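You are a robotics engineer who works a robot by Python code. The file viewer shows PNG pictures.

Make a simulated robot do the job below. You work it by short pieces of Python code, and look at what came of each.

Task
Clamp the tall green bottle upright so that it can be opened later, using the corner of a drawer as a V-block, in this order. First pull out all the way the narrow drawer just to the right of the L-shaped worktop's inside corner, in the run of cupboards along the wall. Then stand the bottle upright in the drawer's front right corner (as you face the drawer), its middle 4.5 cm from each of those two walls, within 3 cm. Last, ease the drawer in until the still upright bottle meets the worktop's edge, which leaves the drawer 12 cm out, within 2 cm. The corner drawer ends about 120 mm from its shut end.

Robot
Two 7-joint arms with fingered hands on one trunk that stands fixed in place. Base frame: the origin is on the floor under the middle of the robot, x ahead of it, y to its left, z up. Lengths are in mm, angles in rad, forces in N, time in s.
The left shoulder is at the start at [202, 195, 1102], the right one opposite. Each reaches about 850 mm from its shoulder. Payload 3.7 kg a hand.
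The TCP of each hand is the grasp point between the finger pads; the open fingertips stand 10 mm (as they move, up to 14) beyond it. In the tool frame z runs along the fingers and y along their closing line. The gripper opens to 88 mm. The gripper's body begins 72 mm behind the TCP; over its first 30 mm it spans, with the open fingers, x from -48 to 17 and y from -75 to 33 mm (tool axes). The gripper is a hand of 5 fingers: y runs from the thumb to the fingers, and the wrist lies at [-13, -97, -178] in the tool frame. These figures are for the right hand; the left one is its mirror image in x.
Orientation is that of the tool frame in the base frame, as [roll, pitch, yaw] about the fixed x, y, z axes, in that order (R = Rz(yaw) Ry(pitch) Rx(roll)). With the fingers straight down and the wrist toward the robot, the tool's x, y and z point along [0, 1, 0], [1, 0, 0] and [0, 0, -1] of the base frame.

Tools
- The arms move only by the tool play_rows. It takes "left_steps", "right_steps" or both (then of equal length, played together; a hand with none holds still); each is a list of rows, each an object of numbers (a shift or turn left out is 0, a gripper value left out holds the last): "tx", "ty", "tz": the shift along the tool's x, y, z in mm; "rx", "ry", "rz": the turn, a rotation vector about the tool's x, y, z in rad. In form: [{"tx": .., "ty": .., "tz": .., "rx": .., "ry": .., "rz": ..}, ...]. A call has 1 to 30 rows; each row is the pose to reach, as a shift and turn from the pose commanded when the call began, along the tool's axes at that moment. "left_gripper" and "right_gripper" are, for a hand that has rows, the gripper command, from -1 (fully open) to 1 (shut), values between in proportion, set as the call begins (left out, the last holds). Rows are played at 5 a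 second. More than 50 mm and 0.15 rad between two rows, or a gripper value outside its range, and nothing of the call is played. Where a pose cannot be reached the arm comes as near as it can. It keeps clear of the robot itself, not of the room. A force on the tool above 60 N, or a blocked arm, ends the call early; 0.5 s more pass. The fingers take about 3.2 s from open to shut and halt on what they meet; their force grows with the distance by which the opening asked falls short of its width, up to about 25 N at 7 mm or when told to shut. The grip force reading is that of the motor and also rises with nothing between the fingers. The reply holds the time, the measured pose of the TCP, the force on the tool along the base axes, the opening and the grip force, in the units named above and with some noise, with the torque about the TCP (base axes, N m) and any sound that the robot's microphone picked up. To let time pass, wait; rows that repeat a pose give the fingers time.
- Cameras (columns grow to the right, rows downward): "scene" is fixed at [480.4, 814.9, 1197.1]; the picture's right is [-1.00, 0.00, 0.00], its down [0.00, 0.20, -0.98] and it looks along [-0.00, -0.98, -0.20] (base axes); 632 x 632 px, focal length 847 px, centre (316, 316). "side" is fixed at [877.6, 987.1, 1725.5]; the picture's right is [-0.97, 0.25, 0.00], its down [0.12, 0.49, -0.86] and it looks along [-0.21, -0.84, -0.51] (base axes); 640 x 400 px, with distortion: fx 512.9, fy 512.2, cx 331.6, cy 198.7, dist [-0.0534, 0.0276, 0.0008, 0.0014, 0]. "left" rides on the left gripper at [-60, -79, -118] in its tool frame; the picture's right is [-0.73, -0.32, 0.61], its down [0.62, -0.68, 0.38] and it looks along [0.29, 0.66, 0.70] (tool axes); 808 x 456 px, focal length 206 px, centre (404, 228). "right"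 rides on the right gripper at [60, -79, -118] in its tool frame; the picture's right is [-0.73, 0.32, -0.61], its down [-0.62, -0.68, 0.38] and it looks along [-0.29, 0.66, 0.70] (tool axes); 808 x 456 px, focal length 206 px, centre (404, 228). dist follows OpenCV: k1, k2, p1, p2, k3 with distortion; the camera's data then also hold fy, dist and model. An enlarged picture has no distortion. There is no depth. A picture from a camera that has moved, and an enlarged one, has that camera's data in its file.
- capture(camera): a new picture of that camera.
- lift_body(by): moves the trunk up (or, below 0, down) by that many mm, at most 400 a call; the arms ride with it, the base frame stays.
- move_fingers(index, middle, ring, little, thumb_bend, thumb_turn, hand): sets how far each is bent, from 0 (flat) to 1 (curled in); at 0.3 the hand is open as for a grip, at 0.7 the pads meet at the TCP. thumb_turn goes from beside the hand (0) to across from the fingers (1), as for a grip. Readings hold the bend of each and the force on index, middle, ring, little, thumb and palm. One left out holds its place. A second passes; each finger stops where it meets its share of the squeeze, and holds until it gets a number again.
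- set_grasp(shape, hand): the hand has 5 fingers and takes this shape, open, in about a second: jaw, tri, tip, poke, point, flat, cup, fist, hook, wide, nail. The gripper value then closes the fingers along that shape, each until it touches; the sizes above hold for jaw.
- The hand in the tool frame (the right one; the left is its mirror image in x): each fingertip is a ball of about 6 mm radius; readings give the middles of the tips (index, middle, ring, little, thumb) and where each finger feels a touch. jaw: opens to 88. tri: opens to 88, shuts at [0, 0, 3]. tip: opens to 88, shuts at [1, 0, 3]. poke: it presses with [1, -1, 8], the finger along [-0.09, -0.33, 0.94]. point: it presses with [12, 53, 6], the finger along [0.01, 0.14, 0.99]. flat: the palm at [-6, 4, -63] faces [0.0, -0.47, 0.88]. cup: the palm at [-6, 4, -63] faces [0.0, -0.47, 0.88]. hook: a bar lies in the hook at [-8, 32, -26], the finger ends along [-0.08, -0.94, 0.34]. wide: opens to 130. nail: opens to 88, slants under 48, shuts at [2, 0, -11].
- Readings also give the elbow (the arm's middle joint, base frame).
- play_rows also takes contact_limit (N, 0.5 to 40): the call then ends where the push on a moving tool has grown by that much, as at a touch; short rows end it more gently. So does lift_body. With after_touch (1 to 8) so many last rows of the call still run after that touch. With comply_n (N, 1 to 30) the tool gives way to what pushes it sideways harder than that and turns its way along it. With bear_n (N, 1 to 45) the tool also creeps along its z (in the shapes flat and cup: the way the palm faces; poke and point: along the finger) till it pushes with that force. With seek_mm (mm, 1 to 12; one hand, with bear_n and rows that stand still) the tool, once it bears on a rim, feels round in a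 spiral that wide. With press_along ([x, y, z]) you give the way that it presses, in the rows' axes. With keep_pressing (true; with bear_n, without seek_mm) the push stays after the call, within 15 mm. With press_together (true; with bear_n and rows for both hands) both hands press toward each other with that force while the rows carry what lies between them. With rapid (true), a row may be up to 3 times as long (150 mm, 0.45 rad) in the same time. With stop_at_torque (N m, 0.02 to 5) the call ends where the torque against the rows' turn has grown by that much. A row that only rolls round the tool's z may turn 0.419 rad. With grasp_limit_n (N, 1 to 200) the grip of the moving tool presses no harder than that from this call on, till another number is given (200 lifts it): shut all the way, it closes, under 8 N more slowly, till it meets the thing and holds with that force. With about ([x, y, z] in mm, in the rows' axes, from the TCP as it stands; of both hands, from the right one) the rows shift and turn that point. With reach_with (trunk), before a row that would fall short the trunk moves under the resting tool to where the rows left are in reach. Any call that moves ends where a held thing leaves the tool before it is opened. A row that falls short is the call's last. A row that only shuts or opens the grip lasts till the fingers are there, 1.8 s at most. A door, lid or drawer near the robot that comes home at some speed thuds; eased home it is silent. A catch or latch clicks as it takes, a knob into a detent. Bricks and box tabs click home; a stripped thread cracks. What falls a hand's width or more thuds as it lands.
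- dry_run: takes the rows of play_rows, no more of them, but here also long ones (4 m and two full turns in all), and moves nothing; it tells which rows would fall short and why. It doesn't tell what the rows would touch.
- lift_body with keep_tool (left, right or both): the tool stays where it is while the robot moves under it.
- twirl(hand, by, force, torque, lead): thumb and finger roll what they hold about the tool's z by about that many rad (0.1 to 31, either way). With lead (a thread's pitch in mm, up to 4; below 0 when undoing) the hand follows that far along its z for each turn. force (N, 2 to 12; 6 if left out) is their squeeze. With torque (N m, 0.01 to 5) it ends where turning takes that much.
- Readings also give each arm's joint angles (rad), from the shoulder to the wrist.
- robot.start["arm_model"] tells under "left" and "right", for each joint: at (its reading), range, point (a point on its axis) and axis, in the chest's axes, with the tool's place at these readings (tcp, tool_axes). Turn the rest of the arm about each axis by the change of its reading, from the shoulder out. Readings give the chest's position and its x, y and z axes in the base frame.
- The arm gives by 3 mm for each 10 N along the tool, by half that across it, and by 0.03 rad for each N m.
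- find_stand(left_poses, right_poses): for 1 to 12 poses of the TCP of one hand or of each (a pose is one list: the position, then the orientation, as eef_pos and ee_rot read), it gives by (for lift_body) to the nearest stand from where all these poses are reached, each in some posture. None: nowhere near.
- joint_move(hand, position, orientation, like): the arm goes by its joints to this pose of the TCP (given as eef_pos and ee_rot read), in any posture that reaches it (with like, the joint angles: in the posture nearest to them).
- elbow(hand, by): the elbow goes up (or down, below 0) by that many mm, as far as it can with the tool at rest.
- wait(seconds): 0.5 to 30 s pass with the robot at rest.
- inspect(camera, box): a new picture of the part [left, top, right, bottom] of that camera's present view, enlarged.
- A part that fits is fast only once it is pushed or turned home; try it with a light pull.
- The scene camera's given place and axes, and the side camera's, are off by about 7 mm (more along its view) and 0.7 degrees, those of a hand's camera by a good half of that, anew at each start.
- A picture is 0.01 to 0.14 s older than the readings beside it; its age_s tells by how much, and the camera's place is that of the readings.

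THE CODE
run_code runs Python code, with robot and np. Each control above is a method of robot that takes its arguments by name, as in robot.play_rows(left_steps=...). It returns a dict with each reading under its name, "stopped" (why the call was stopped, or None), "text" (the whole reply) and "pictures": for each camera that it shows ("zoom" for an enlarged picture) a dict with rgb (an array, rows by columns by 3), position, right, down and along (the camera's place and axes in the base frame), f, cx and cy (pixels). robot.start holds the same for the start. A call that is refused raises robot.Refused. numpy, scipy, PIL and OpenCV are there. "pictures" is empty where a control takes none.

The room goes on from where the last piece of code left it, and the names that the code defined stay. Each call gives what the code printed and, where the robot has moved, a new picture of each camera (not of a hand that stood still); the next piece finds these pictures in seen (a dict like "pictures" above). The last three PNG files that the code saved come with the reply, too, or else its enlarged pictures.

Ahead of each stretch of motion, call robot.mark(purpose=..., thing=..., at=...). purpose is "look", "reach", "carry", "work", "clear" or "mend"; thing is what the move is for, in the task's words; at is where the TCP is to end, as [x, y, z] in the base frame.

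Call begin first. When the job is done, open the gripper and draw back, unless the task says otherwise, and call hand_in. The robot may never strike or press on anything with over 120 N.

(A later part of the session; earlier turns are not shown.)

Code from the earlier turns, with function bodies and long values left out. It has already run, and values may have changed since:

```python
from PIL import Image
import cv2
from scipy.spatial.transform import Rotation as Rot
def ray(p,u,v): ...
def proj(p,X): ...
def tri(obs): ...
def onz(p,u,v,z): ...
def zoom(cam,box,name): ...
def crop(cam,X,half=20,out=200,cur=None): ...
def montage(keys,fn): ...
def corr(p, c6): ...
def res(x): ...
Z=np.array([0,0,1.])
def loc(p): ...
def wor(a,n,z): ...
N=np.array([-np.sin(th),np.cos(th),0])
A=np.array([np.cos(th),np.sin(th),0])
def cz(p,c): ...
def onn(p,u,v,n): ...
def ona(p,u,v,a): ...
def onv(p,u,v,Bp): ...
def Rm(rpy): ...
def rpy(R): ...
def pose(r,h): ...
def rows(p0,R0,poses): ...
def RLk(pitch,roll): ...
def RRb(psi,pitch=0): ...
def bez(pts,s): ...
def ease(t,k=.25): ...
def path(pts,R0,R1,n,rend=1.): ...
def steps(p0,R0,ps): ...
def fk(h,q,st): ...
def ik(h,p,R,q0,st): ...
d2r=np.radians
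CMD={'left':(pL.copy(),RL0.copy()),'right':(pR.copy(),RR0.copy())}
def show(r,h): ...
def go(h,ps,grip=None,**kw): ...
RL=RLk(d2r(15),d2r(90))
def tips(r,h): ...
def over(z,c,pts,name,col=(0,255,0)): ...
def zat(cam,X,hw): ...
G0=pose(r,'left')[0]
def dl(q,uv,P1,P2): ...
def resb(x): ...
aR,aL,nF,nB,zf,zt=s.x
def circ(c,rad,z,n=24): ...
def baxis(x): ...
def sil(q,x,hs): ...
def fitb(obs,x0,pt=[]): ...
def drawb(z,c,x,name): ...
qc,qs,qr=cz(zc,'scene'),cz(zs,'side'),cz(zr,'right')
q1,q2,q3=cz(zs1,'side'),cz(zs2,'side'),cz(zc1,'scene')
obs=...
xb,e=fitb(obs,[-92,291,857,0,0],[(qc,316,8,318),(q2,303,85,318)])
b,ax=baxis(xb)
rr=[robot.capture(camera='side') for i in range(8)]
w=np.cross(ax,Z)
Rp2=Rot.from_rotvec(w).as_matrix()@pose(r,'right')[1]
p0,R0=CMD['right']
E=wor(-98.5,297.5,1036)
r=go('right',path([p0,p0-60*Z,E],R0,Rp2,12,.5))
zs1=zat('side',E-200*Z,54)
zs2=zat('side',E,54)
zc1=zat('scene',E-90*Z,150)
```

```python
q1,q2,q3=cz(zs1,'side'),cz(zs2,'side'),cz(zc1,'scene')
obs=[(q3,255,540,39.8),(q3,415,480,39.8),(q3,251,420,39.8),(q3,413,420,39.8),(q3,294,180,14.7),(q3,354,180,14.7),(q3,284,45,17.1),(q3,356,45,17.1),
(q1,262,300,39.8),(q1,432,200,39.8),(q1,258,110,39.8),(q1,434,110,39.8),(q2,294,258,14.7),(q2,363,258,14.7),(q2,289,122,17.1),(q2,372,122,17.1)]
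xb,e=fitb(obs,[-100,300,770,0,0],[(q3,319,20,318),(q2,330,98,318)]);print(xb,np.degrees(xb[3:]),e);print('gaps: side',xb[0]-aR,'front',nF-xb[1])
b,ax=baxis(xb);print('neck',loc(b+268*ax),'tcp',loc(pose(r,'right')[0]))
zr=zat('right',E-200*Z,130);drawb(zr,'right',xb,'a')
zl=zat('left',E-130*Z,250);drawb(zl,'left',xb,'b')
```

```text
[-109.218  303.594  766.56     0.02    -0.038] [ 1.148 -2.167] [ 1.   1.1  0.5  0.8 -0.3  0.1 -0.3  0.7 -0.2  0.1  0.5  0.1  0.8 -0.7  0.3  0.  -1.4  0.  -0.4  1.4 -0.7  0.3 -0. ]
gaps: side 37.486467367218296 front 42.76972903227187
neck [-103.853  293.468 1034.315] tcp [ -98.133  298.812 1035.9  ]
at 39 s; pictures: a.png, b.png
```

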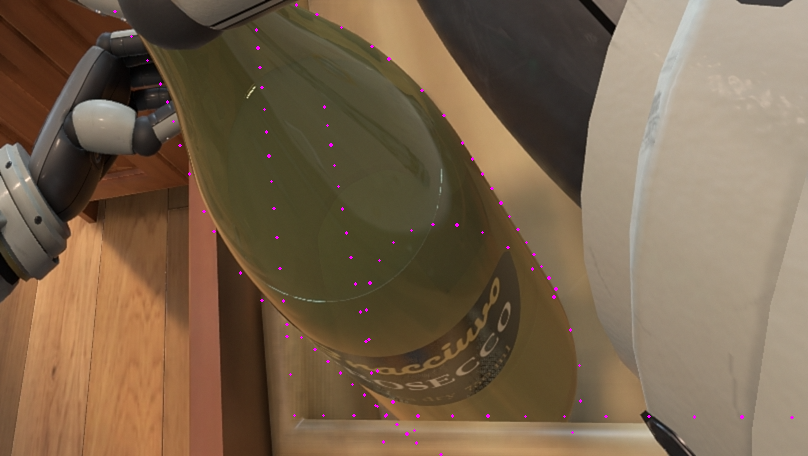

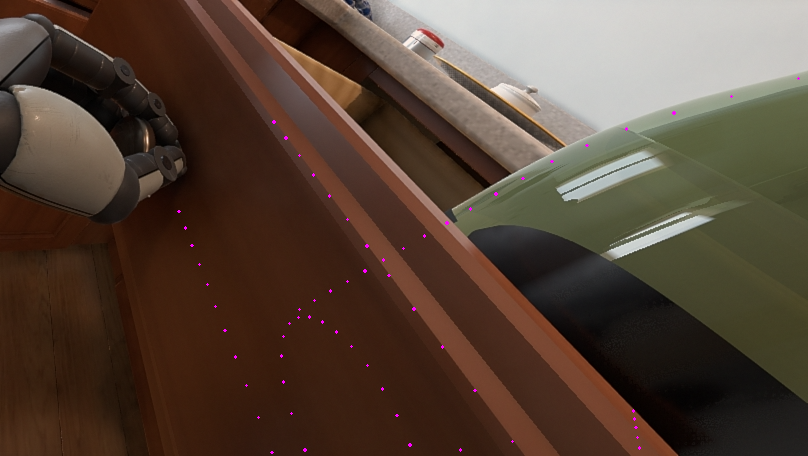

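```python
p0,R0=CMD['right']
sh=3*A-1.5*N
ps=[(p0+sh*min(i/2,1)-3*i*Z,R0) for i in range(1,9)]
r=go('right',ps,contact_limit=5)
if r['stopped']:
    p0,R0=CMD['right']
    r=go('right',path([p0,p0-5.5*A+8*N-4*Z],R0,R0,3))
E=pose(r,'right')[0]
zs1=zat('side',E-190*Z,54);zs2=zat('side',E,54);zc1=zat('scene',E-90*Z,150)
```

```text
t 41.0 stopped stopped in row 5 (right hand): the force on the tool changed by as much as was asked; the commanded pose now lies on the row's line, as far along as the tool got | loc [ -94.8  296.9 1026.6] pos [ 493.6  -25.7 1026.6] rot err [0. 0. 0.]
 F(a,n,z) [ 0.8  0.7 -7.7] T [0.0, -0.04, 0.02] open 16.6 grip 25.2 [9.3, 11.8, 0.1, 0.1, 22.2, 0.1]
 tips [[8.1, 12.5, 2.9], [-6.3, 13.9, 2.4], [-21.5, -4.2, -56.1], [-31.1, -4.4, -59.6], [0.9, -18.2, 2.4]] 
 q [1.464, 1.166, -1.051, 2.368, -0.918, 0.379, -2.606] elbow [-535.   82. 1021.] chest [185.8, -0.6, 1110.8]
 > left_touch: [[-3.8, 5.1, 8.0], [7.3, 10.6, -1.7], [19.9, 7.1, -6.3], -, [-2.9, -9.6, -10.2]]
 > right_touch: [[6.8, 9.7, -0.1], [-7.1, 10.7, 2.1], -, -, [0.0, -14.8, 1.0]]
 > right joints allow a turn about the tool's z of: [6.283, -0.524]
 > stopped in row 5 (right hand): the force on the tool changed by as much as was asked; the commanded pose now lies on the row's line, as far along as the tool got
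t 42.0 stopped None | loc [ -99.8  305.5 1025.8] pos [ 484.   -23.2 1025.8] rot err [ 0.18 -0.3   0.15]
 F(a,n,z) [2.8 1.3 0.5] T [0.07, -0.11, -0.02] open 16.7 grip 24.9 [10.0, 12.3, 0.0, 0.0, 21.5, 0.1]
 tips [[7.2, 12.7, 2.2], [-6.3, 13.9, 2.4], [-21.5, -4.2, -56.1], [-31.1, -4.4, -59.6], [0.9, -18.2, 2.4]] 
 q [1.457, 1.178, -1.065, 2.4, -0.941, 0.353, -2.594] elbow [-539.   80. 1022.] chest [185.3, -0.4, 1111.1]
 > left_touch: [[-4.1, 5.8, 7.8], [7.7, 11.0, -2.7], [19.4, 7.2, -6.2], -, [-2.6, -9.6, -10.1]]
 > right_touch: [[6.0, 10.0, 1.5], [-6.8, 11.2, 2.9], -, -, [1.5, -15.2, 0.7]]
 > right joints allow a turn about the tool's z of: [6.283, -0.524]
at 42 s; pictures: scene, right, side, 113_zoom.png, 114_zoom.png, 115_zoom.png
```

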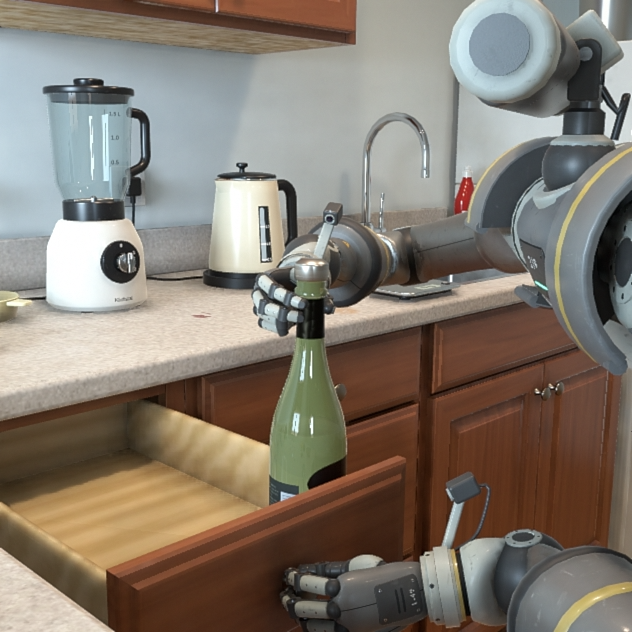

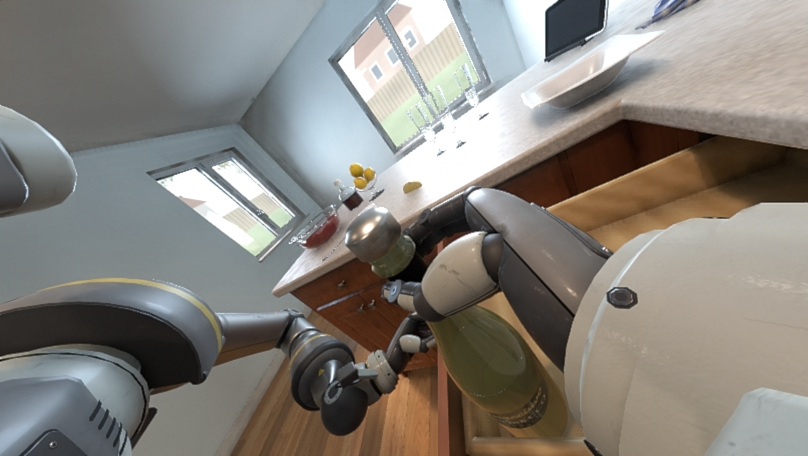

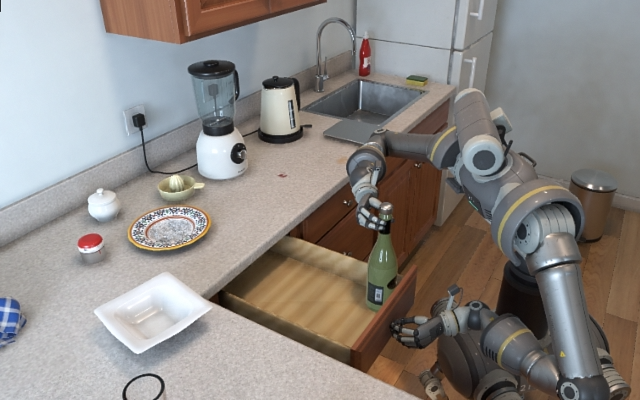

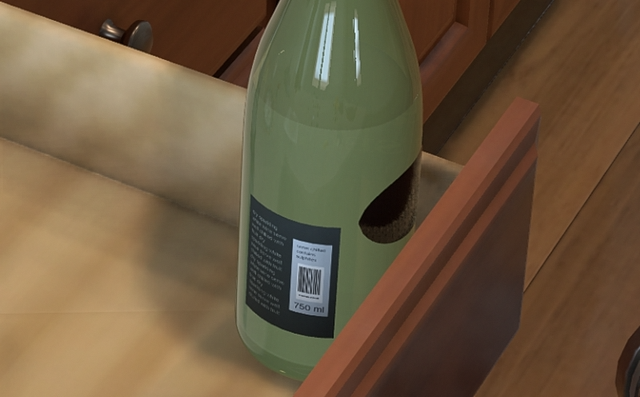

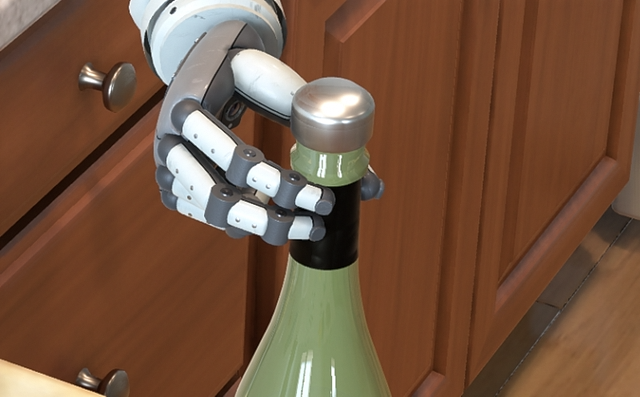

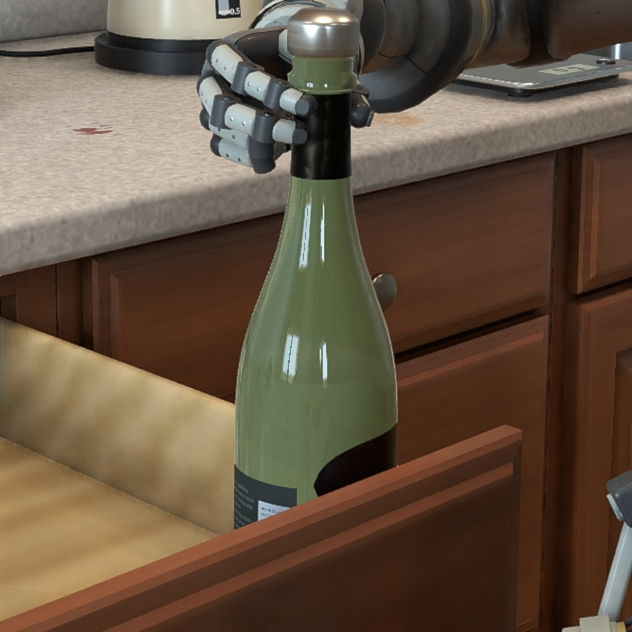

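```python
q1,q2,q3=cz(zs1,'side'),cz(zs2,'side'),cz(zc1,'scene')
obs=[(q3,234,520,39.8),(q3,398,460,39.8),(q3,235,420,39.8),(q3,398,420,39.8),(q3,291,174,14.7),(q3,352,174,14.7),(q3,287,40,17.1),(q3,360,40,17.1),
(q1,236,315,39.8),(q1,418,200,39.8),(q1,244,125,39.8),(q1,423,125,39.8),(q2,289,252,14.7),(q2,358,252,14.7),(q2,291,116,17.1),(q2,374,116,17.1)]
xb,e=fitb(obs,[-100,300,758,0,0],[(q3,324,14,318),(q2,334,92,318)]);print(xb,np.degrees(xb[3:]),e);print('gaps: side',xb[0]-aR,'front',nF-xb[1])
b,ax=baxis(xb);print('neck',loc(b+268*ax),'tcp',loc(pose(r,'right')[0]))
p0,R0=CMD['right'];dz=R0[:,2]*[1,1,0];dz/=np.linalg.norm(dz)
Rw=RRb(d2r(100),d2r(10));W=wor(-235,190,1075)
psW=path([p0,p0-95*dz+8*Z,W],R0,Rw,12)
print(robot.dry_run(right_steps=rows(p0,R0,psW))['text'])
q=np.array(r['right_joint angles'])
tp=np.array([[7,38,3],[-6,38,3],[0,-39,3]])
for p,R in psW:
    q,e=ik('right',p,R,q,r);J=fk('right',q,r)[2]
    print(loc(p).round(),q.round(2),loc(J[3]).round(),loc(J[5]).round(),np.linalg.norm(((p+tp@R.T)-wor(-99,300,0))[:,:2],axis=1).round())
```

```text
[-102.062  300.974  758.634   -0.013   -0.002] [-0.733 -0.11 ] [ 1.   1.4  0.8  0.9 -0.3  0.6  0.1  0.7  0.3  0.5  0.5  0.   0.6 -0.5  0.5 -0.2 -1.3  0.  -0.4  1.4 -0.7  0.3  0. ]
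gaps: side 44.64292989900673 front 45.39006244422359
neck [-105.491  300.459 1026.612] tcp [ -99.834  305.458 1025.8  ]
every row is in reach
right fingertips at the last pose, as now bent (base frame): [[482.0, -194.0, 1082.0], [484.0, -198.0, 1068.0], [476.0, -258.0, 1063.0], [477.0, -265.0, 1054.0], [452.0, -202.0, 1075.0]]
[-101.  302. 1023.] [ 1.42  1.18 -1.03  2.39 -0.95  0.37 -2.59] [-543.   83. 1017.] [-245.  159. 1041.] [35. 36. 42.]
[-105.  292. 1024.] [ 1.37  1.2  -0.96  2.39 -0.92  0.38 -2.61] [-551.   87. 1016.] [-251.  152. 1042.] [35. 36. 42.]
[-112.  276. 1026.] [ 1.29  1.24 -0.87  2.38 -0.87  0.4  -2.65] [-566.   93. 1019.] [-262.  141. 1045.] [40. 42. 49.]
[-122.  259. 1030.] [ 1.2   1.29 -0.76  2.38 -0.79  0.42 -2.71] [-583.  100. 1026.] [-277.  130. 1048.] [52. 54. 62.]
[-133.  244. 1034.] [ 1.08  1.36 -0.64  2.38 -0.7   0.42 -2.78] [-601.  109. 1037.] [-293.  120. 1052.] [67. 69. 79.]
[-147.  231. 1040.] [ 0.91  1.44 -0.47  2.38 -0.54  0.42 -2.9 ] [-620.  118. 1056.] [-311.  113. 1058.] [83. 85. 96.]
[-163.  219. 1046.] [ 0.4   1.38  0.11  2.39 -0.67  0.5  -2.76] [-637.  137. 1036.] [-332.  107. 1064.] [ 99. 102. 115.]
[-181.  208. 1053.] [ 0.21  1.26  0.38  2.4  -0.81  0.61 -2.61] [-650.  159. 1006.] [-354.  103. 1071.] [117. 119. 134.]
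[-201.  200. 1061.] [ 0.12  1.16  0.56  2.41 -0.87  0.71 -2.51] [-659.  180.  982.] [-377.  100. 1080.] [135. 137. 155.]
[-219.  194. 1069.] [ 0.08  1.08  0.68  2.42 -0.9   0.8  -2.45] [-664.  198.  964.] [-398.  100. 1087.] [151. 153. 172.]
[-231.  191. 1073.] [ 0.07  1.03  0.74  2.42 -0.91  0.86 -2.41] [-665.  209.  953.] [-411.  100. 1092.] [161. 163. 183.]
[-235.  190. 1075.] [ 0.08  1.01  0.76  2.42 -0.92  0.89 -2.39] [-664.  212.  948.] [-416.  100. 1094.] [164. 166. 187.]
at 42 s; pictures: scene, side
```

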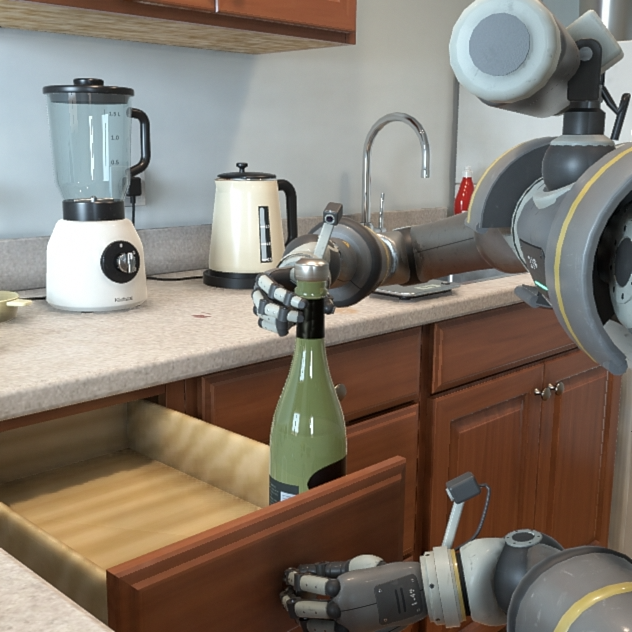

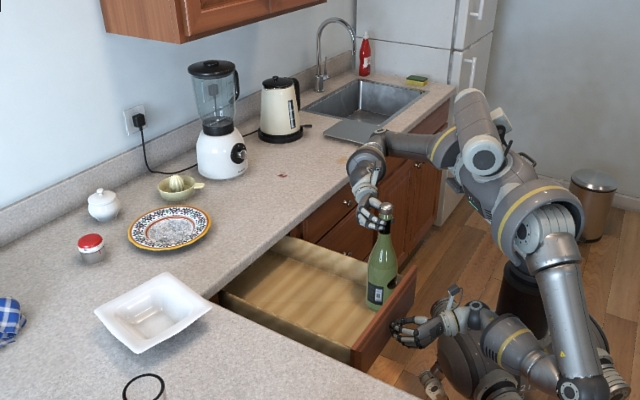

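```python
def camat(p,R):
    return dict(position=p+R@[60,-79,-118],right=R@[-.73,.32,-.61],down=R@[-.62,-.68,.38],along=R@[-.29,.66,.70],f=206,cx=404,cy=228)
for a_,n_,z_,ps_ in [(-240,60,1080,75),(-250,20,1070,65),(-260,0,1070,60),(-260,60,1070,55),(-250,-40,1080,55)]:
    Rw=RRb(d2r(ps_),d2r(10));W=wor(a_,n_,z_);c=camat(W,Rw)
    psW=path([p0,p0-170*dz+10*Z,W],R0,Rw,14)
    q=np.array(r['right_joint angles']);el=[]
    for p,R in psW:
        q,e=ik('right',p,R,q,r);J=fk('right',q,r)[2];el.append(loc(J[3]))
    print((a_,n_,z_,ps_),'cam',loc(c['position']).round(),'px',proj(c,wor(-101,-13,885)).round(),'q',q.round(2),'elbow min',np.min(el,0).round(),steps(p0,R0,psW),
      [np.linalg.norm(((p+tp@R.T)-wor(-99,302,0))[:,:2],axis=1).min().round() for p,R in psW[:4]])
```

```text
(-240, 60, 1080, 75) cam [-371.   75. 1160.] px [458. 279.] q [-0.05  1.08  0.89  2.26 -1.17  0.66 -2.21] elbow min [-679.   84.  976.] (np.float64(29.530704494427198), 0.07298217779096136) [np.float64(36.0), np.float64(38.0), np.float64(51.0), np.float64(73.0)]
(-250, 20, 1070, 65) cam [-376.   58. 1150.] px [428. 303.] q [-0.12  1.07  0.92  2.24 -1.37  0.56 -2.06] elbow min [-685.   84.  980.] (np.float64(31.493916307525126), 0.08958608749916823) [np.float64(36.0), np.float64(38.0), np.float64(52.0), np.float64(73.0)]
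(-260, 0, 1070, 60) cam [-383.   49. 1150.] px [415. 318.] q [-0.15  1.07  0.95  2.23 -1.48  0.53 -1.96] elbow min [-689.   84.  983.] (np.float64(33.888663659811954), 0.09789022524620303) [np.float64(36.0), np.float64(38.0), np.float64(52.0), np.float64(73.0)]
(-260, 60, 1070, 55) cam [-378.  119. 1150.] px [424. 294.] q [ 1.6   2.09 -1.28  2.5  -0.83 -0.2  -2.37] elbow min [-719.   84. 1018.] (np.float64(29.869334402377653), 0.10619536106449272) [np.float64(36.0), np.float64(38.0), np.float64(51.0), np.float64(71.0)]
(-250, -40, 1080, 55) cam [-368.   19. 1160.] px [408. 354.] q [-0.11  1.17  0.9   2.15 -1.64  0.47 -1.77] elbow min [-680.   84. 1003.] (np.float64(38.277885618736484), 0.10619536106449272) [np.float64(36.0), np.float64(38.0), np.float64(52.0), np.float64(73.0)]
at 42 s; pictures: none, as the robot has not moved
```

```python
Rw=RRb(d2r(57),d2r(12));W=wor(-240,-45,1105)
psW=path([p0,p0-190*dz+15*Z,W],R0,Rw,16)
t=robot.dry_run(right_steps=rows(p0,R0,psW))['text'];print(t,steps(p0,R0,psW))
if t.startswith('every'):
    robot.mark(purpose='clear',thing='tall green bottle',at=W.tolist())
    r=go('right',[(p0,R0)],grip=-0.45)
    if r['right_opening']>50:
        r=go('right',psW,grip=-1)
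        show(r,'left')
zs1=zat('side',E-190*Z,54);zs2=zat('side',E,54);zc1=zat('scene',E-90*Z,150)
```

```text
every row is in reach
right fingertips at the last pose, as now bent (base frame): [[646.0, -374.0, 1112.0], [644.0, -378.0, 1097.0], [597.0, -417.0, 1095.0], [594.0, -423.0, 1086.0], [619.0, -359.0, 1105.0]] (np.float64(32.74616849404131), 0.09006134497628303)
t 45.1 stopped None | loc [ -99.8  303.8 1027.3] pos [ 485.2  -24.4 1027.3] rot err [ 0.18 -0.3   0.15]
 F(a,n,z) [ 0.7 -0.3 -0.5] T [0.0, 0.01, -0.03] open 62.1 grip 0.0 [0.0, 0.1, 0.0, 0.1, 0.1, 0.0]
 tips [[6.4, 38.3, 3.4], [-7.1, 38.6, 4.1], [-21.0, -5.8, -45.9], [-30.5, -7.5, -52.2], [0.3, -38.6, 1.5]] 
 q [1.452, 1.178, -1.054, 2.396, -0.934, 0.36, -2.601] elbow [-539.   80. 1022.] chest [185.5, -0.6, 1110.9]
 > left_touch: [[-3.8, 6.1, 6.9], [7.8, 10.9, -1.4], [20.0, 6.9, -5.2], -, [-2.7, -10.0, -10.0]]
 > right joints allow a turn about the tool's z of: [6.283, -0.524]
t 49.4 stopped None | loc [-240.8  -46.6 1104.7] pos [ 633.1 -371.9 1104.7] rot err [ 0.31 -0.33  0.27]
 F(a,n,z) [-0.3  0.4  0. ] T [0.04, -0.01, 0.0] open 86.4 grip 0.0 [0.1, 0.0, 0.0, 0.0, 0.0, 0.0]
 tips [[7.4, 49.1, 3.3], [-7.2, 50.2, 2.9], [-21.0, -5.8, -45.9], [-30.5, -7.5, -52.2], [-0.3, -50.5, 0.9]] 
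 q [-0.405, 1.306, 1.161, 2.096, -1.475, 0.407, -1.826] elbow [-682.  182. 1056.] chest [185.3, -0.3, 1110.5]
 > left_touch: [[-3.7, 6.6, 7.9], [7.8, 10.5, -0.8], [19.5, 7.6, -6.2], -, [-1.4, -10.4, -9.5]]
 > right joints allow a turn about the tool's z of: [5.934, -0.175]
t 49.4 stopped None | loc [ -1.7 389.6 801.7] pos [494.  105.7 801.7] rot err [ 0.09 -0.17  0.78]
 F(a,n,z) [-0.8 -0.8  0.3] T [-0.01, -0.09, 0.32] open 8.5 grip 24.7 [21.2, 10.6, 0.6, 0.0, 21.9, 0.0]
 tips [[-6.7, 6.0, 1.7], [9.1, 8.6, 3.5], [22.2, 4.2, 0.1], [35.8, 6.9, -10.3], [-5.5, -7.0, -0.2]] 
 q [0.611, 0.949, -1.265, 2.407, -1.077, -1.269, 2.998] elbow [ 52. 822. 884.] chest [185.3, -0.3, 1110.5]
 > left_touch: [[-3.7, 6.6, 7.9], [7.8, 10.5, -0.8], [19.5, 7.6, -6.2], -, [-1.4, -10.4, -9.5]]
 > right joints allow a turn about the tool's z of: [5.934, -0.175]
at 49 s; pictures: scene, right, side, 122_zoom.png, 123_zoom.png, 124_zoom.png
```

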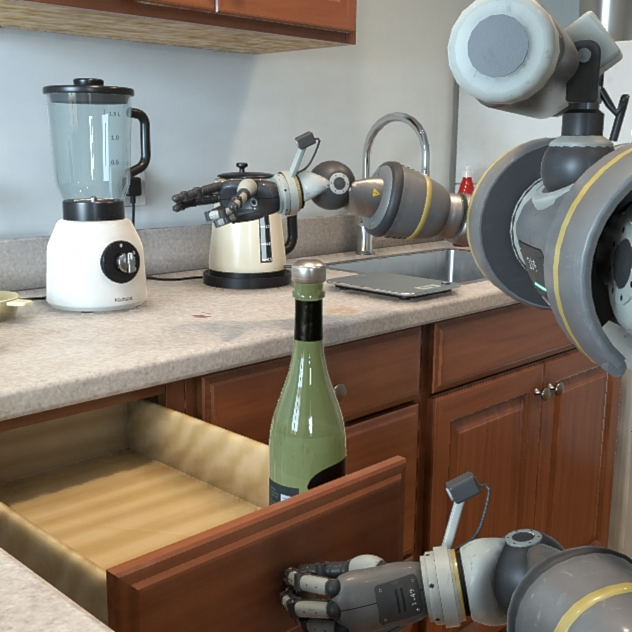

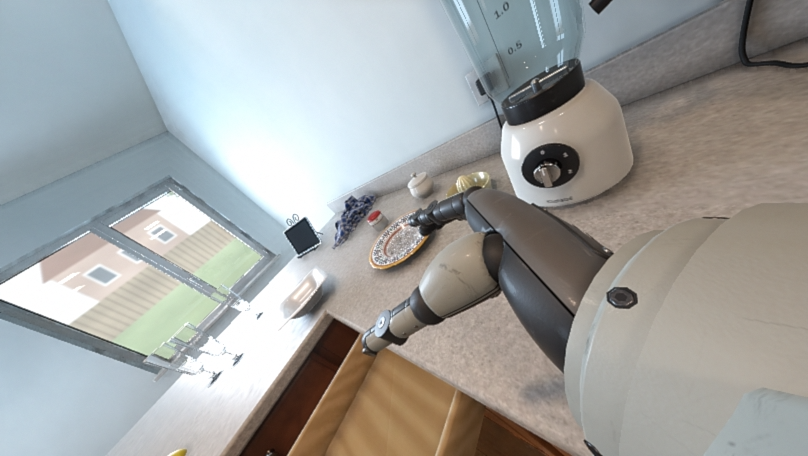

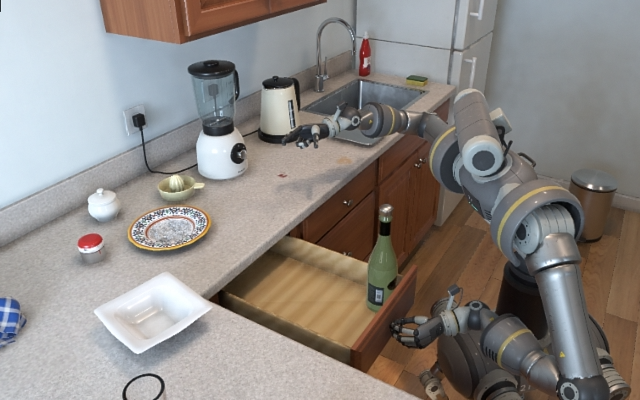

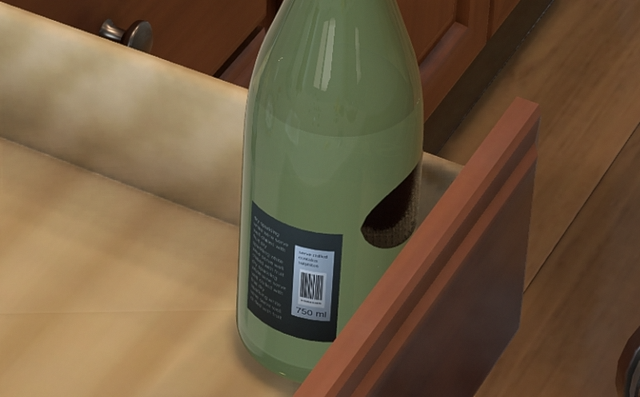

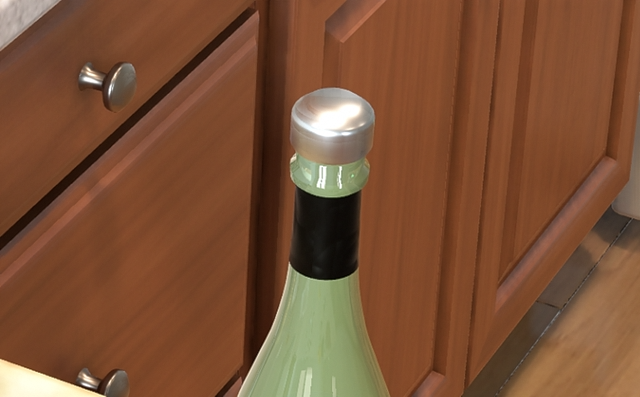

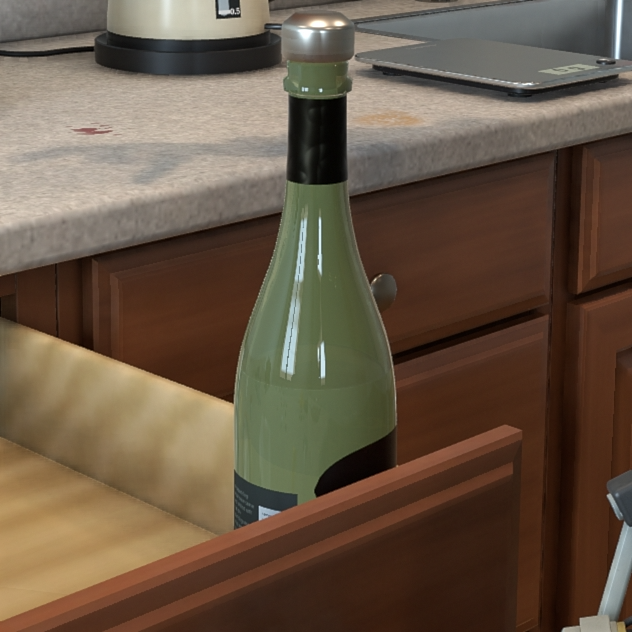

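```python
pl,Rl=pose(r,'left');Rl=Rot.from_rotvec(-0.03*np.array(r['left_wrist_torque'])).as_matrix()@Rl
print(np.degrees(Rot.from_matrix(Rl@RL.T).as_rotvec()))
CMD['left']=(pl,Rl)
robot.mark(purpose='work',thing='narrow corner drawer (ease in till the bottle meets the worktop)',at=(G0+122*N).tolist())
r=go('left',path([pl,G0+142*N-1*Z],Rl,Rl,27),comply_n=8)
print('out',(pose(r,'left')[0]-G0)@N)
Cn=wor(-101,-5,885)
zr=zat('right',Cn,68);zs=zat('side',wor(-101,40,920),110);zc=zat('scene',wor(-101,40,940),130)
```

```text
[ 0.123 -0.519  1.726]
t 55.1 stopped None | loc [ -2.1 135.7 801.4] pos [673.1 -74.2 801.4] rot err [-0.02 -0.15  0.61]
 F(a,n,z) [ 0.6  3.5 -1.1] T [0.02, -0.07, 0.37] open 8.7 grip 25.1 [22.0, 10.7, 0.7, 0.0, 21.4, 0.1]
 tips [[-6.7, 6.0, 1.7], [9.1, 8.6, 3.5], [22.2, 4.2, 0.1], [35.8, 6.9, -10.3], [-4.2, -6.8, 0.0]] 
 q [0.958, 0.25, -1.124, 1.808, -0.782, -1.15, 2.686] elbow [ -3. 598. 805.] chest [185.2, -0.1, 1110.5]
 > left_touch: [[-4.8, 7.3, 7.3], [7.3, 9.2, -0.6], [20.8, 7.2, -6.0], -, [-2.9, -9.4, -9.6]]
 > left joints allow a turn about the tool's z of: [6.109, -2.094]
out 143.6132400159314
at 55 s; pictures: scene, left, side, 127_zoom.png, 128_zoom.png, 129_zoom.png
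```

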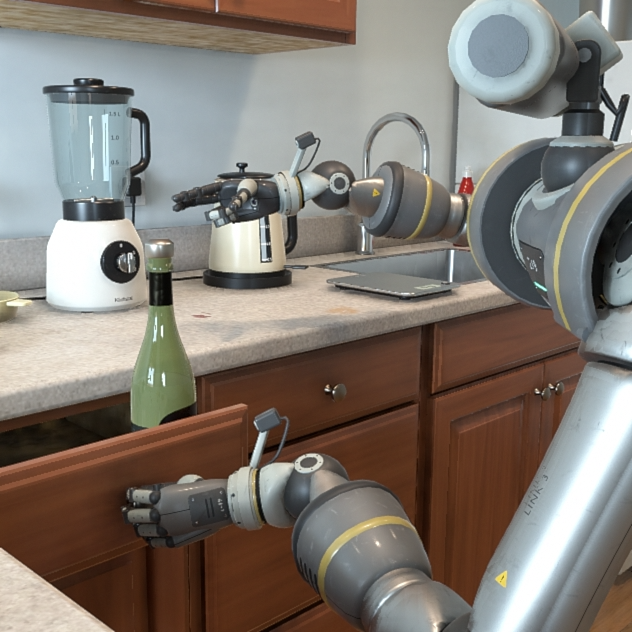

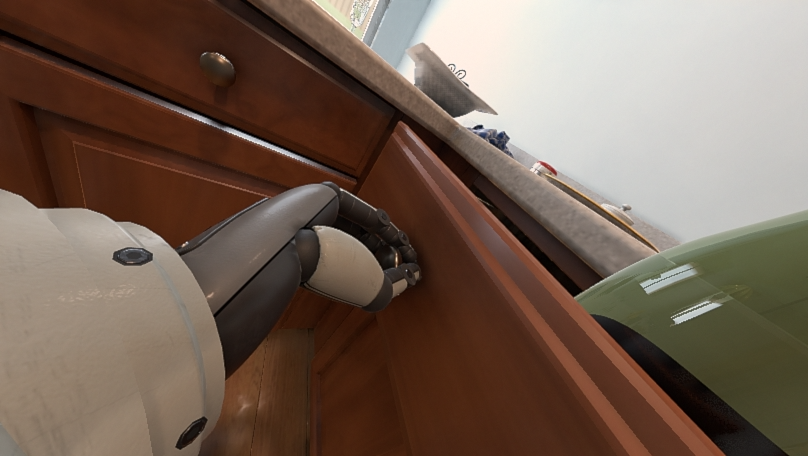

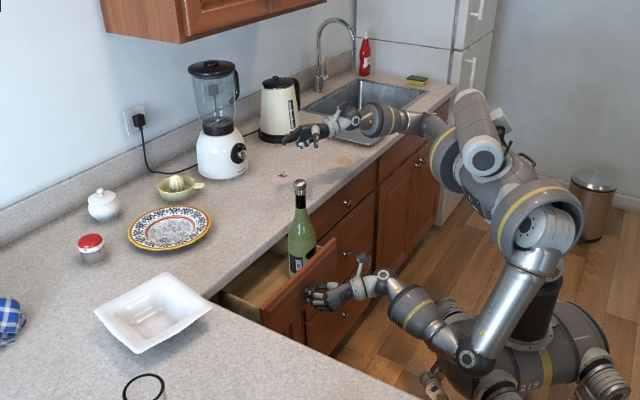

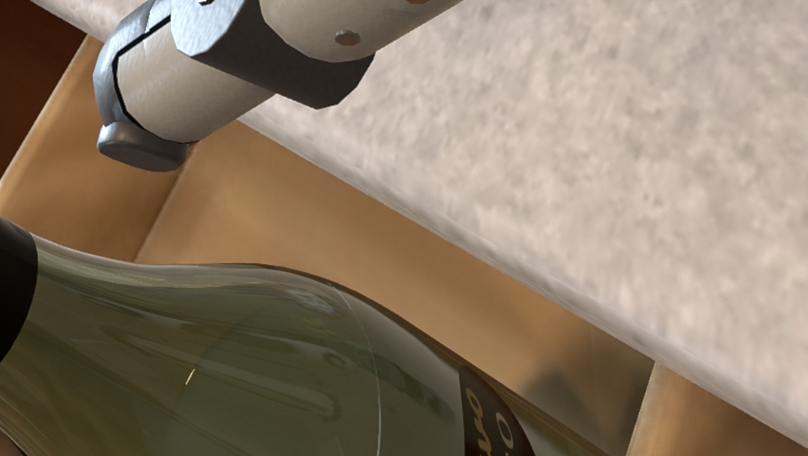

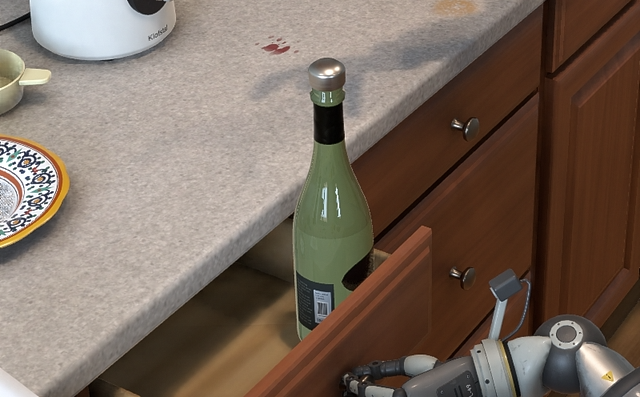

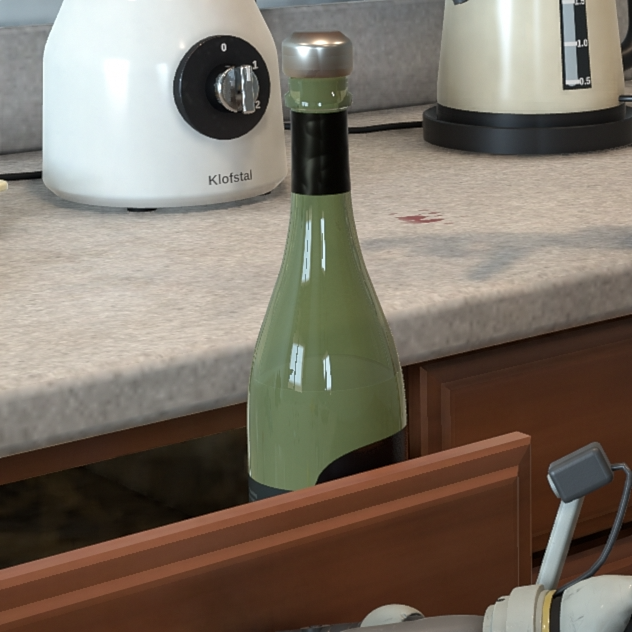

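```python
q=cz(zr,'right');print('cam',loc(q['position']))
for uv in [(240,120),(480,259),(655,360),(800,443)]: print('edge',loc(onz(q,*uv,873)))
for uv in [(330,282),(380,306),(420,333),(470,366),(520,397)]: print('bottle',loc(ona(q,*uv,-103)))
zrA,zcA,zsA=zr,zc,zs
```

```text
cam [-361.129   11.754 1188.586]
edge [ -7.37   -8.563 873.   ]
edge [-116.61    -8.328  873.   ]
edge [-172.095   -8.271  873.   ]
edge [-208.33    -8.344  873.   ]
bottle [-103.      14.991  906.769]
bottle [-103.      13.371  886.056]
bottle [-103.      13.505  867.363]
bottle [-103.      13.533  842.792]
bottle [-103.      13.152  816.935]
at 55 s; pictures: none, as the robot has not moved
```

```python
p0,R0=CMD['left']
r=go('left',path([p0,p0-22.5*N],R0,R0,10),contact_limit=7)
print('out',(pose(r,'left')[0]-G0)@N)
zr=zat('right',Cn,68);zs=zat('side',wor(-101,40,920),110);zc=zat('scene',wor(-101,40,940),130)
```

```text
t 57.2 stopped None | loc [ -3.6 115.2 800.9] pos [686.5 -89.8 800.9] rot err [-0.16 -0.17  0.68]
 F(a,n,z) [-0.6  3.  -1.3] T [0.02, -0.09, 0.38] open 8.7 grip 24.7 [22.4, 10.6, 0.8, 0.1, 21.3, 0.0]
 tips [[-6.7, 6.0, 1.7], [9.1, 8.6, 3.5], [22.2, 4.2, 0.1], [35.8, 6.9, -10.3], [-4.2, -6.8, 0.0]] 
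 q [0.986, 0.194, -1.115, 1.733, -0.778, -1.129, 2.686] elbow [-10. 576. 808.] chest [185.0, 0.0, 1110.5]
 > left_touch: [[-3.9, 6.0, 8.2], [7.5, 9.9, -0.7], [19.2, 6.9, -5.7], -, [-1.7, -9.1, -10.4]]
 > left joints allow a turn about the tool's z of: [6.109, -2.094]
out 123.10624427746208
at 57 s; pictures: scene, left, side, 132_zoom.png, 133_zoom.png, 134_zoom.png
```

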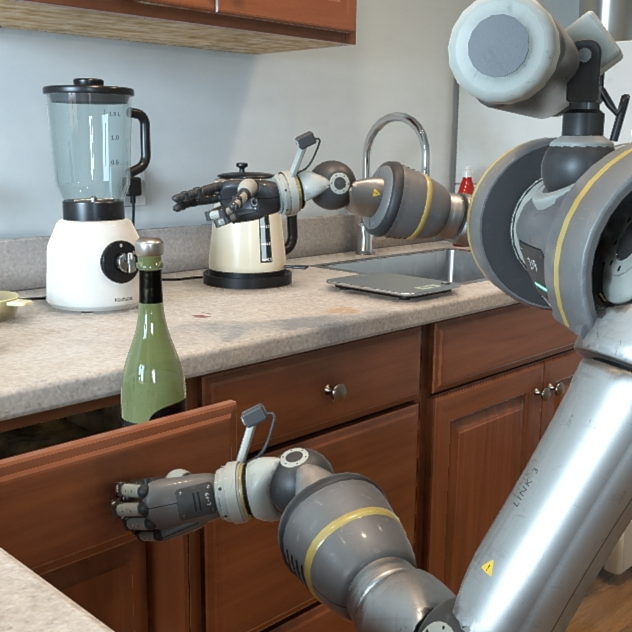

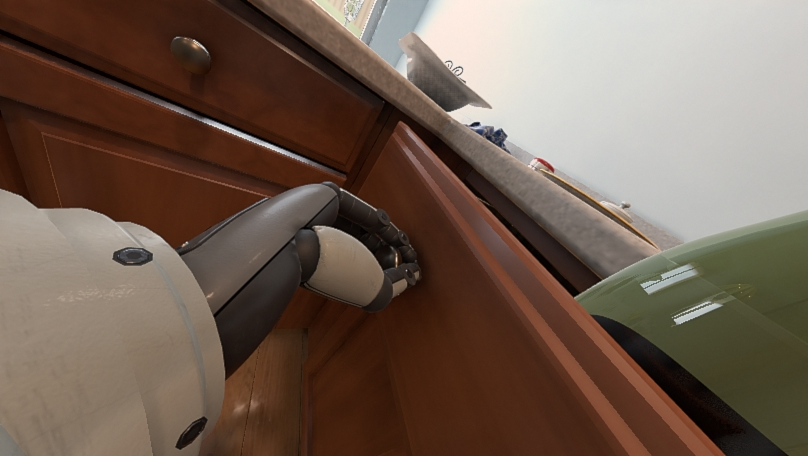

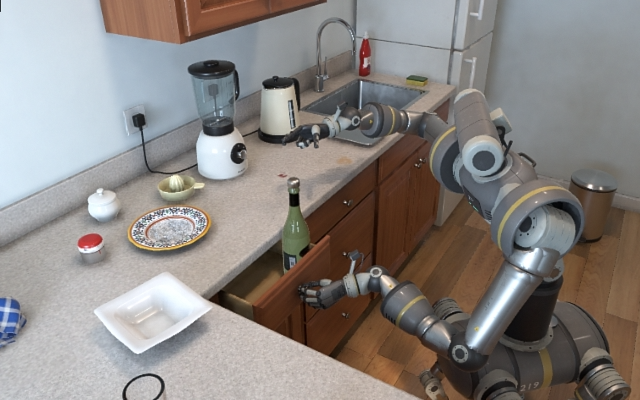

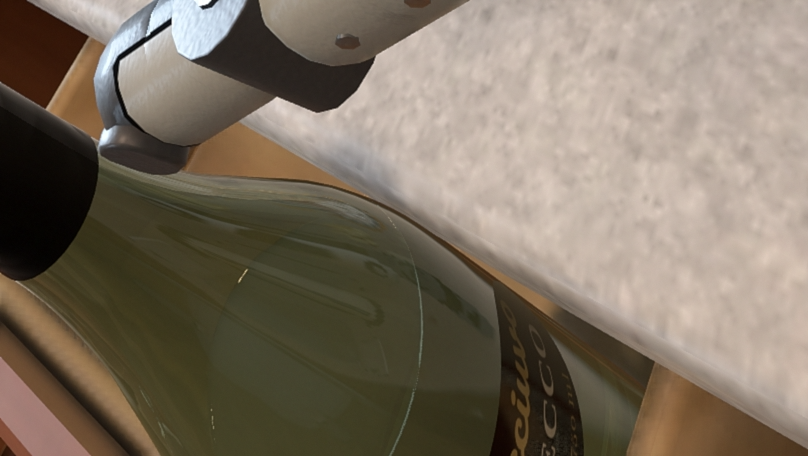

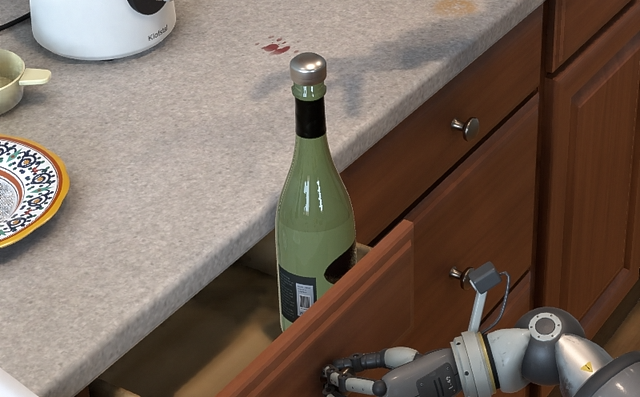

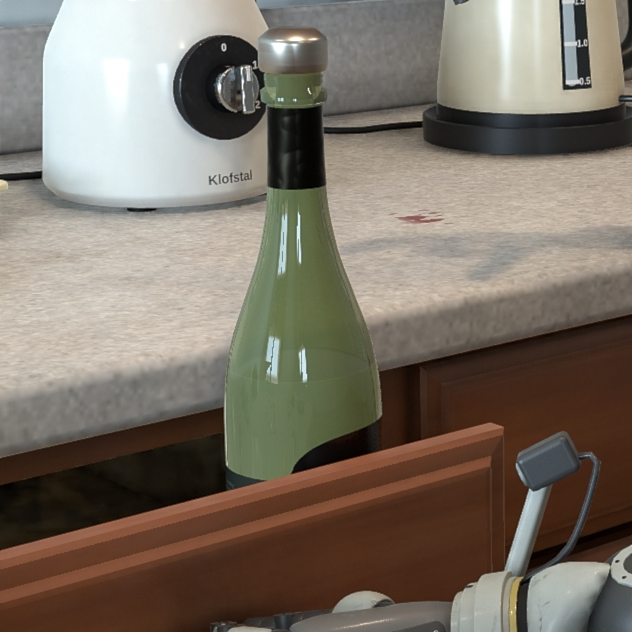

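```python
zrB,zcB=zr,zc;zlB=robot.inspect(camera='left',box=[540,180,808,340])['pictures']['zoom']
p0,R0=CMD['left']
r=go('left',[(p0-k*N,R0) for k in (0.8,1.7,2.5)],contact_limit=7)
print('out',(pose(r,'left')[0]-G0)@N)
zr=zat('right',Cn,68);zc=zat('scene',wor(-101,40,940),130);zl=robot.inspect(camera='left',box=[540,180,808,340])['pictures']['zoom']
def cmp(a,b,name):
    ga,gb=[cv2.cvtColor(k['rgb'],cv2.COLOR_RGB2GRAY) for k in (a,b)]
    Image.fromarray(np.dstack([ga,gb,gb])).save(name+'.png')
cmp(zlB,zl,'a');cmp(zcB,zc,'b');Image.fromarray(zr['rgb']).save('c.png')
```

```text
t 58.5 stopped None | loc [ -2.7 113.2 801.2] pos [688.6 -90.6 801.2] rot err [-0.16 -0.17  0.68]
 F(a,n,z) [-0.6  7.6 -0.6] T [0.03, -0.07, 0.44] open 8.7 grip 25.1 [24.0, 10.5, 0.7, 0.1, 21.6, 0.1]
 tips [[-6.9, 5.8, 1.5], [9.1, 8.6, 3.5], [22.2, 4.2, 0.1], [35.8, 6.9, -10.3], [-4.2, -6.8, 0.0]] 
 q [0.988, 0.19, -1.114, 1.728, -0.778, -1.127, 2.686] elbow [ -7. 576. 806.] chest [184.9, 0.2, 1110.6]
 > left_touch: [[-3.8, 5.6, 7.9], [7.9, 10.5, 0.5], [19.6, 7.1, -5.8], -, [-2.0, -9.2, -10.6]]
 > left joints allow a turn about the tool's z of: [6.109, -2.094]
out 121.0561682734081
at 58 s; pictures: scene, side, a.png, b.png, c.png
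```

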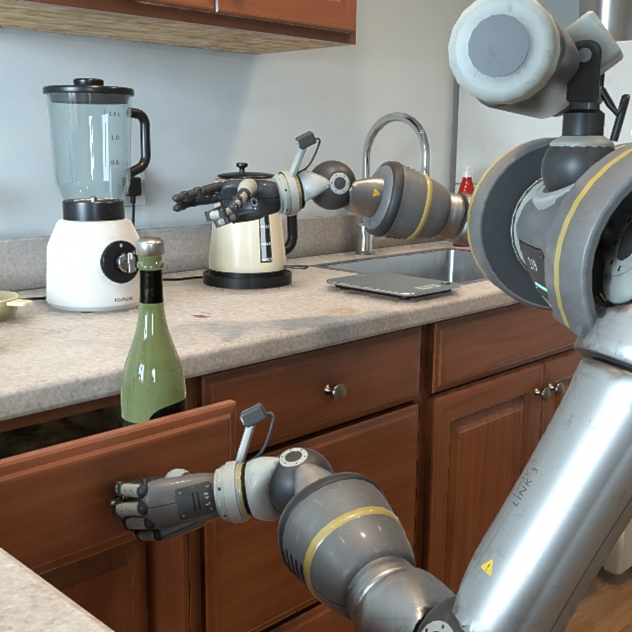

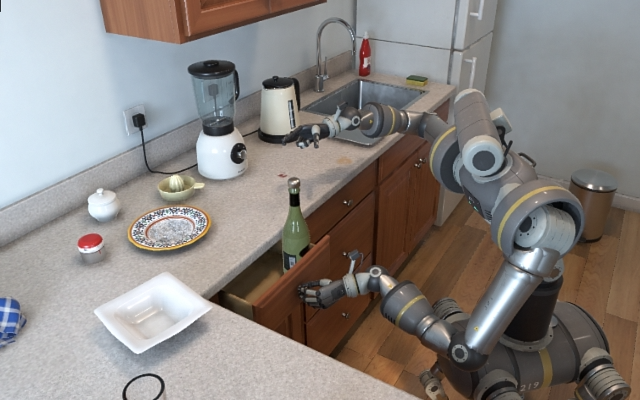

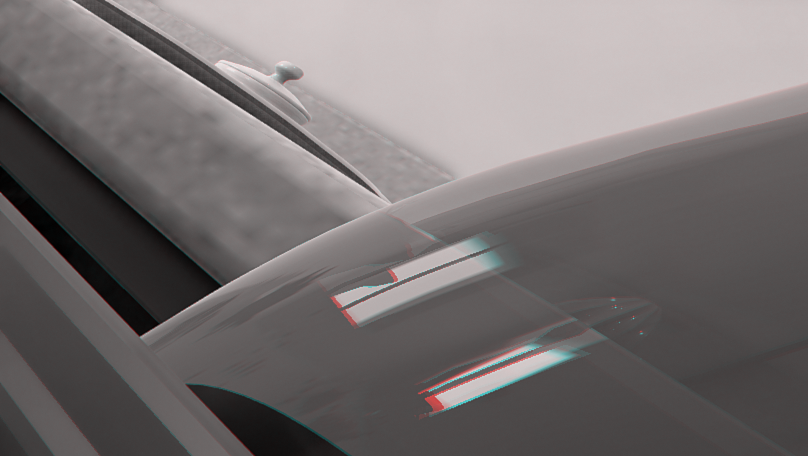

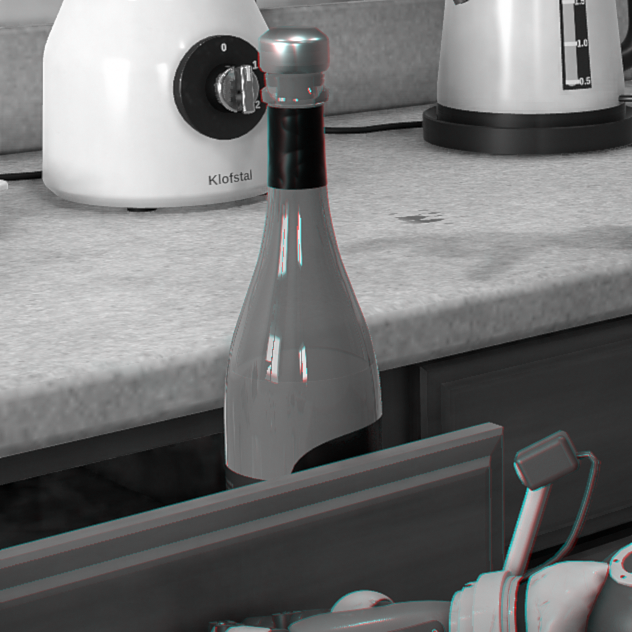

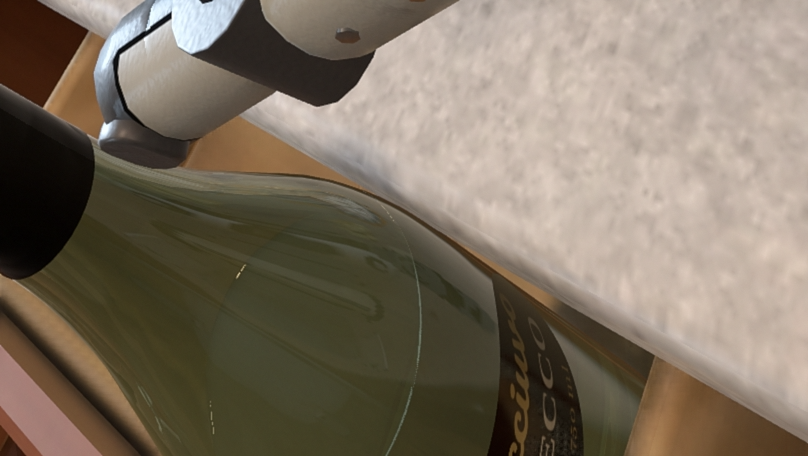

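```python
zcC=zc
p0,R0=CMD['left'];Wl=p0+115*N+45*Z
robot.mark(purpose='clear',thing='knob of the narrow corner drawer',at=Wl.tolist())
r=go('left',[(p0+1.5*N,R0)],grip=-0.35)
if r['left_opening']>48:
    p1=CMD['left'][0]
    r=go('left',path([p1,p1+70*N+5*Z,Wl],R0,R0,9),grip=-1)
zr=zat('right',Cn,68);zc=zat('scene',wor(-101,40,940),130);zs=zat('side',wor(-60,60,890),130)
cmp(zcC,zc,'b');Image.fromarray(zr['rgb']).save('c.png');Image.fromarray(zs['rgb']).save('a.png')
```

```text
t 59.1 stopped None | loc [ -2.3 111.5 802.6] pos [690.1 -91.5 802.6] rot err [-0.24 -0.01  0.24]
 F(a,n,z) [0.7 2.5 1.6] T [-0.03, 0.02, 0.04] open 12.2 grip 0.0 [2.9, 1.1, 0.7, 0.1, 4.0, 0.0]
 tips [[-6.9, 5.8, 1.5], [9.2, 11.9, 3.6], [22.7, 4.7, 0.1], [36.2, 7.4, -10.3], [-5.6, -6.6, 0.7]] 
 q [0.99, 0.194, -1.112, 1.73, -0.77, -1.119, 2.683] elbow [ -7. 575. 806.] chest [185.2, 0.1, 1110.5]
 > left_touch: [[-7.8, 6.6, 8.2], [7.1, 8.3, 2.9], [20.3, 5.6, -5.4], -, [-4.9, -9.0, -3.2]]
 > left joints allow a turn about the tool's z of: [6.109, -2.094]
at 60 s; pictures: scene, left, side, b.png, c.png, a.png
```

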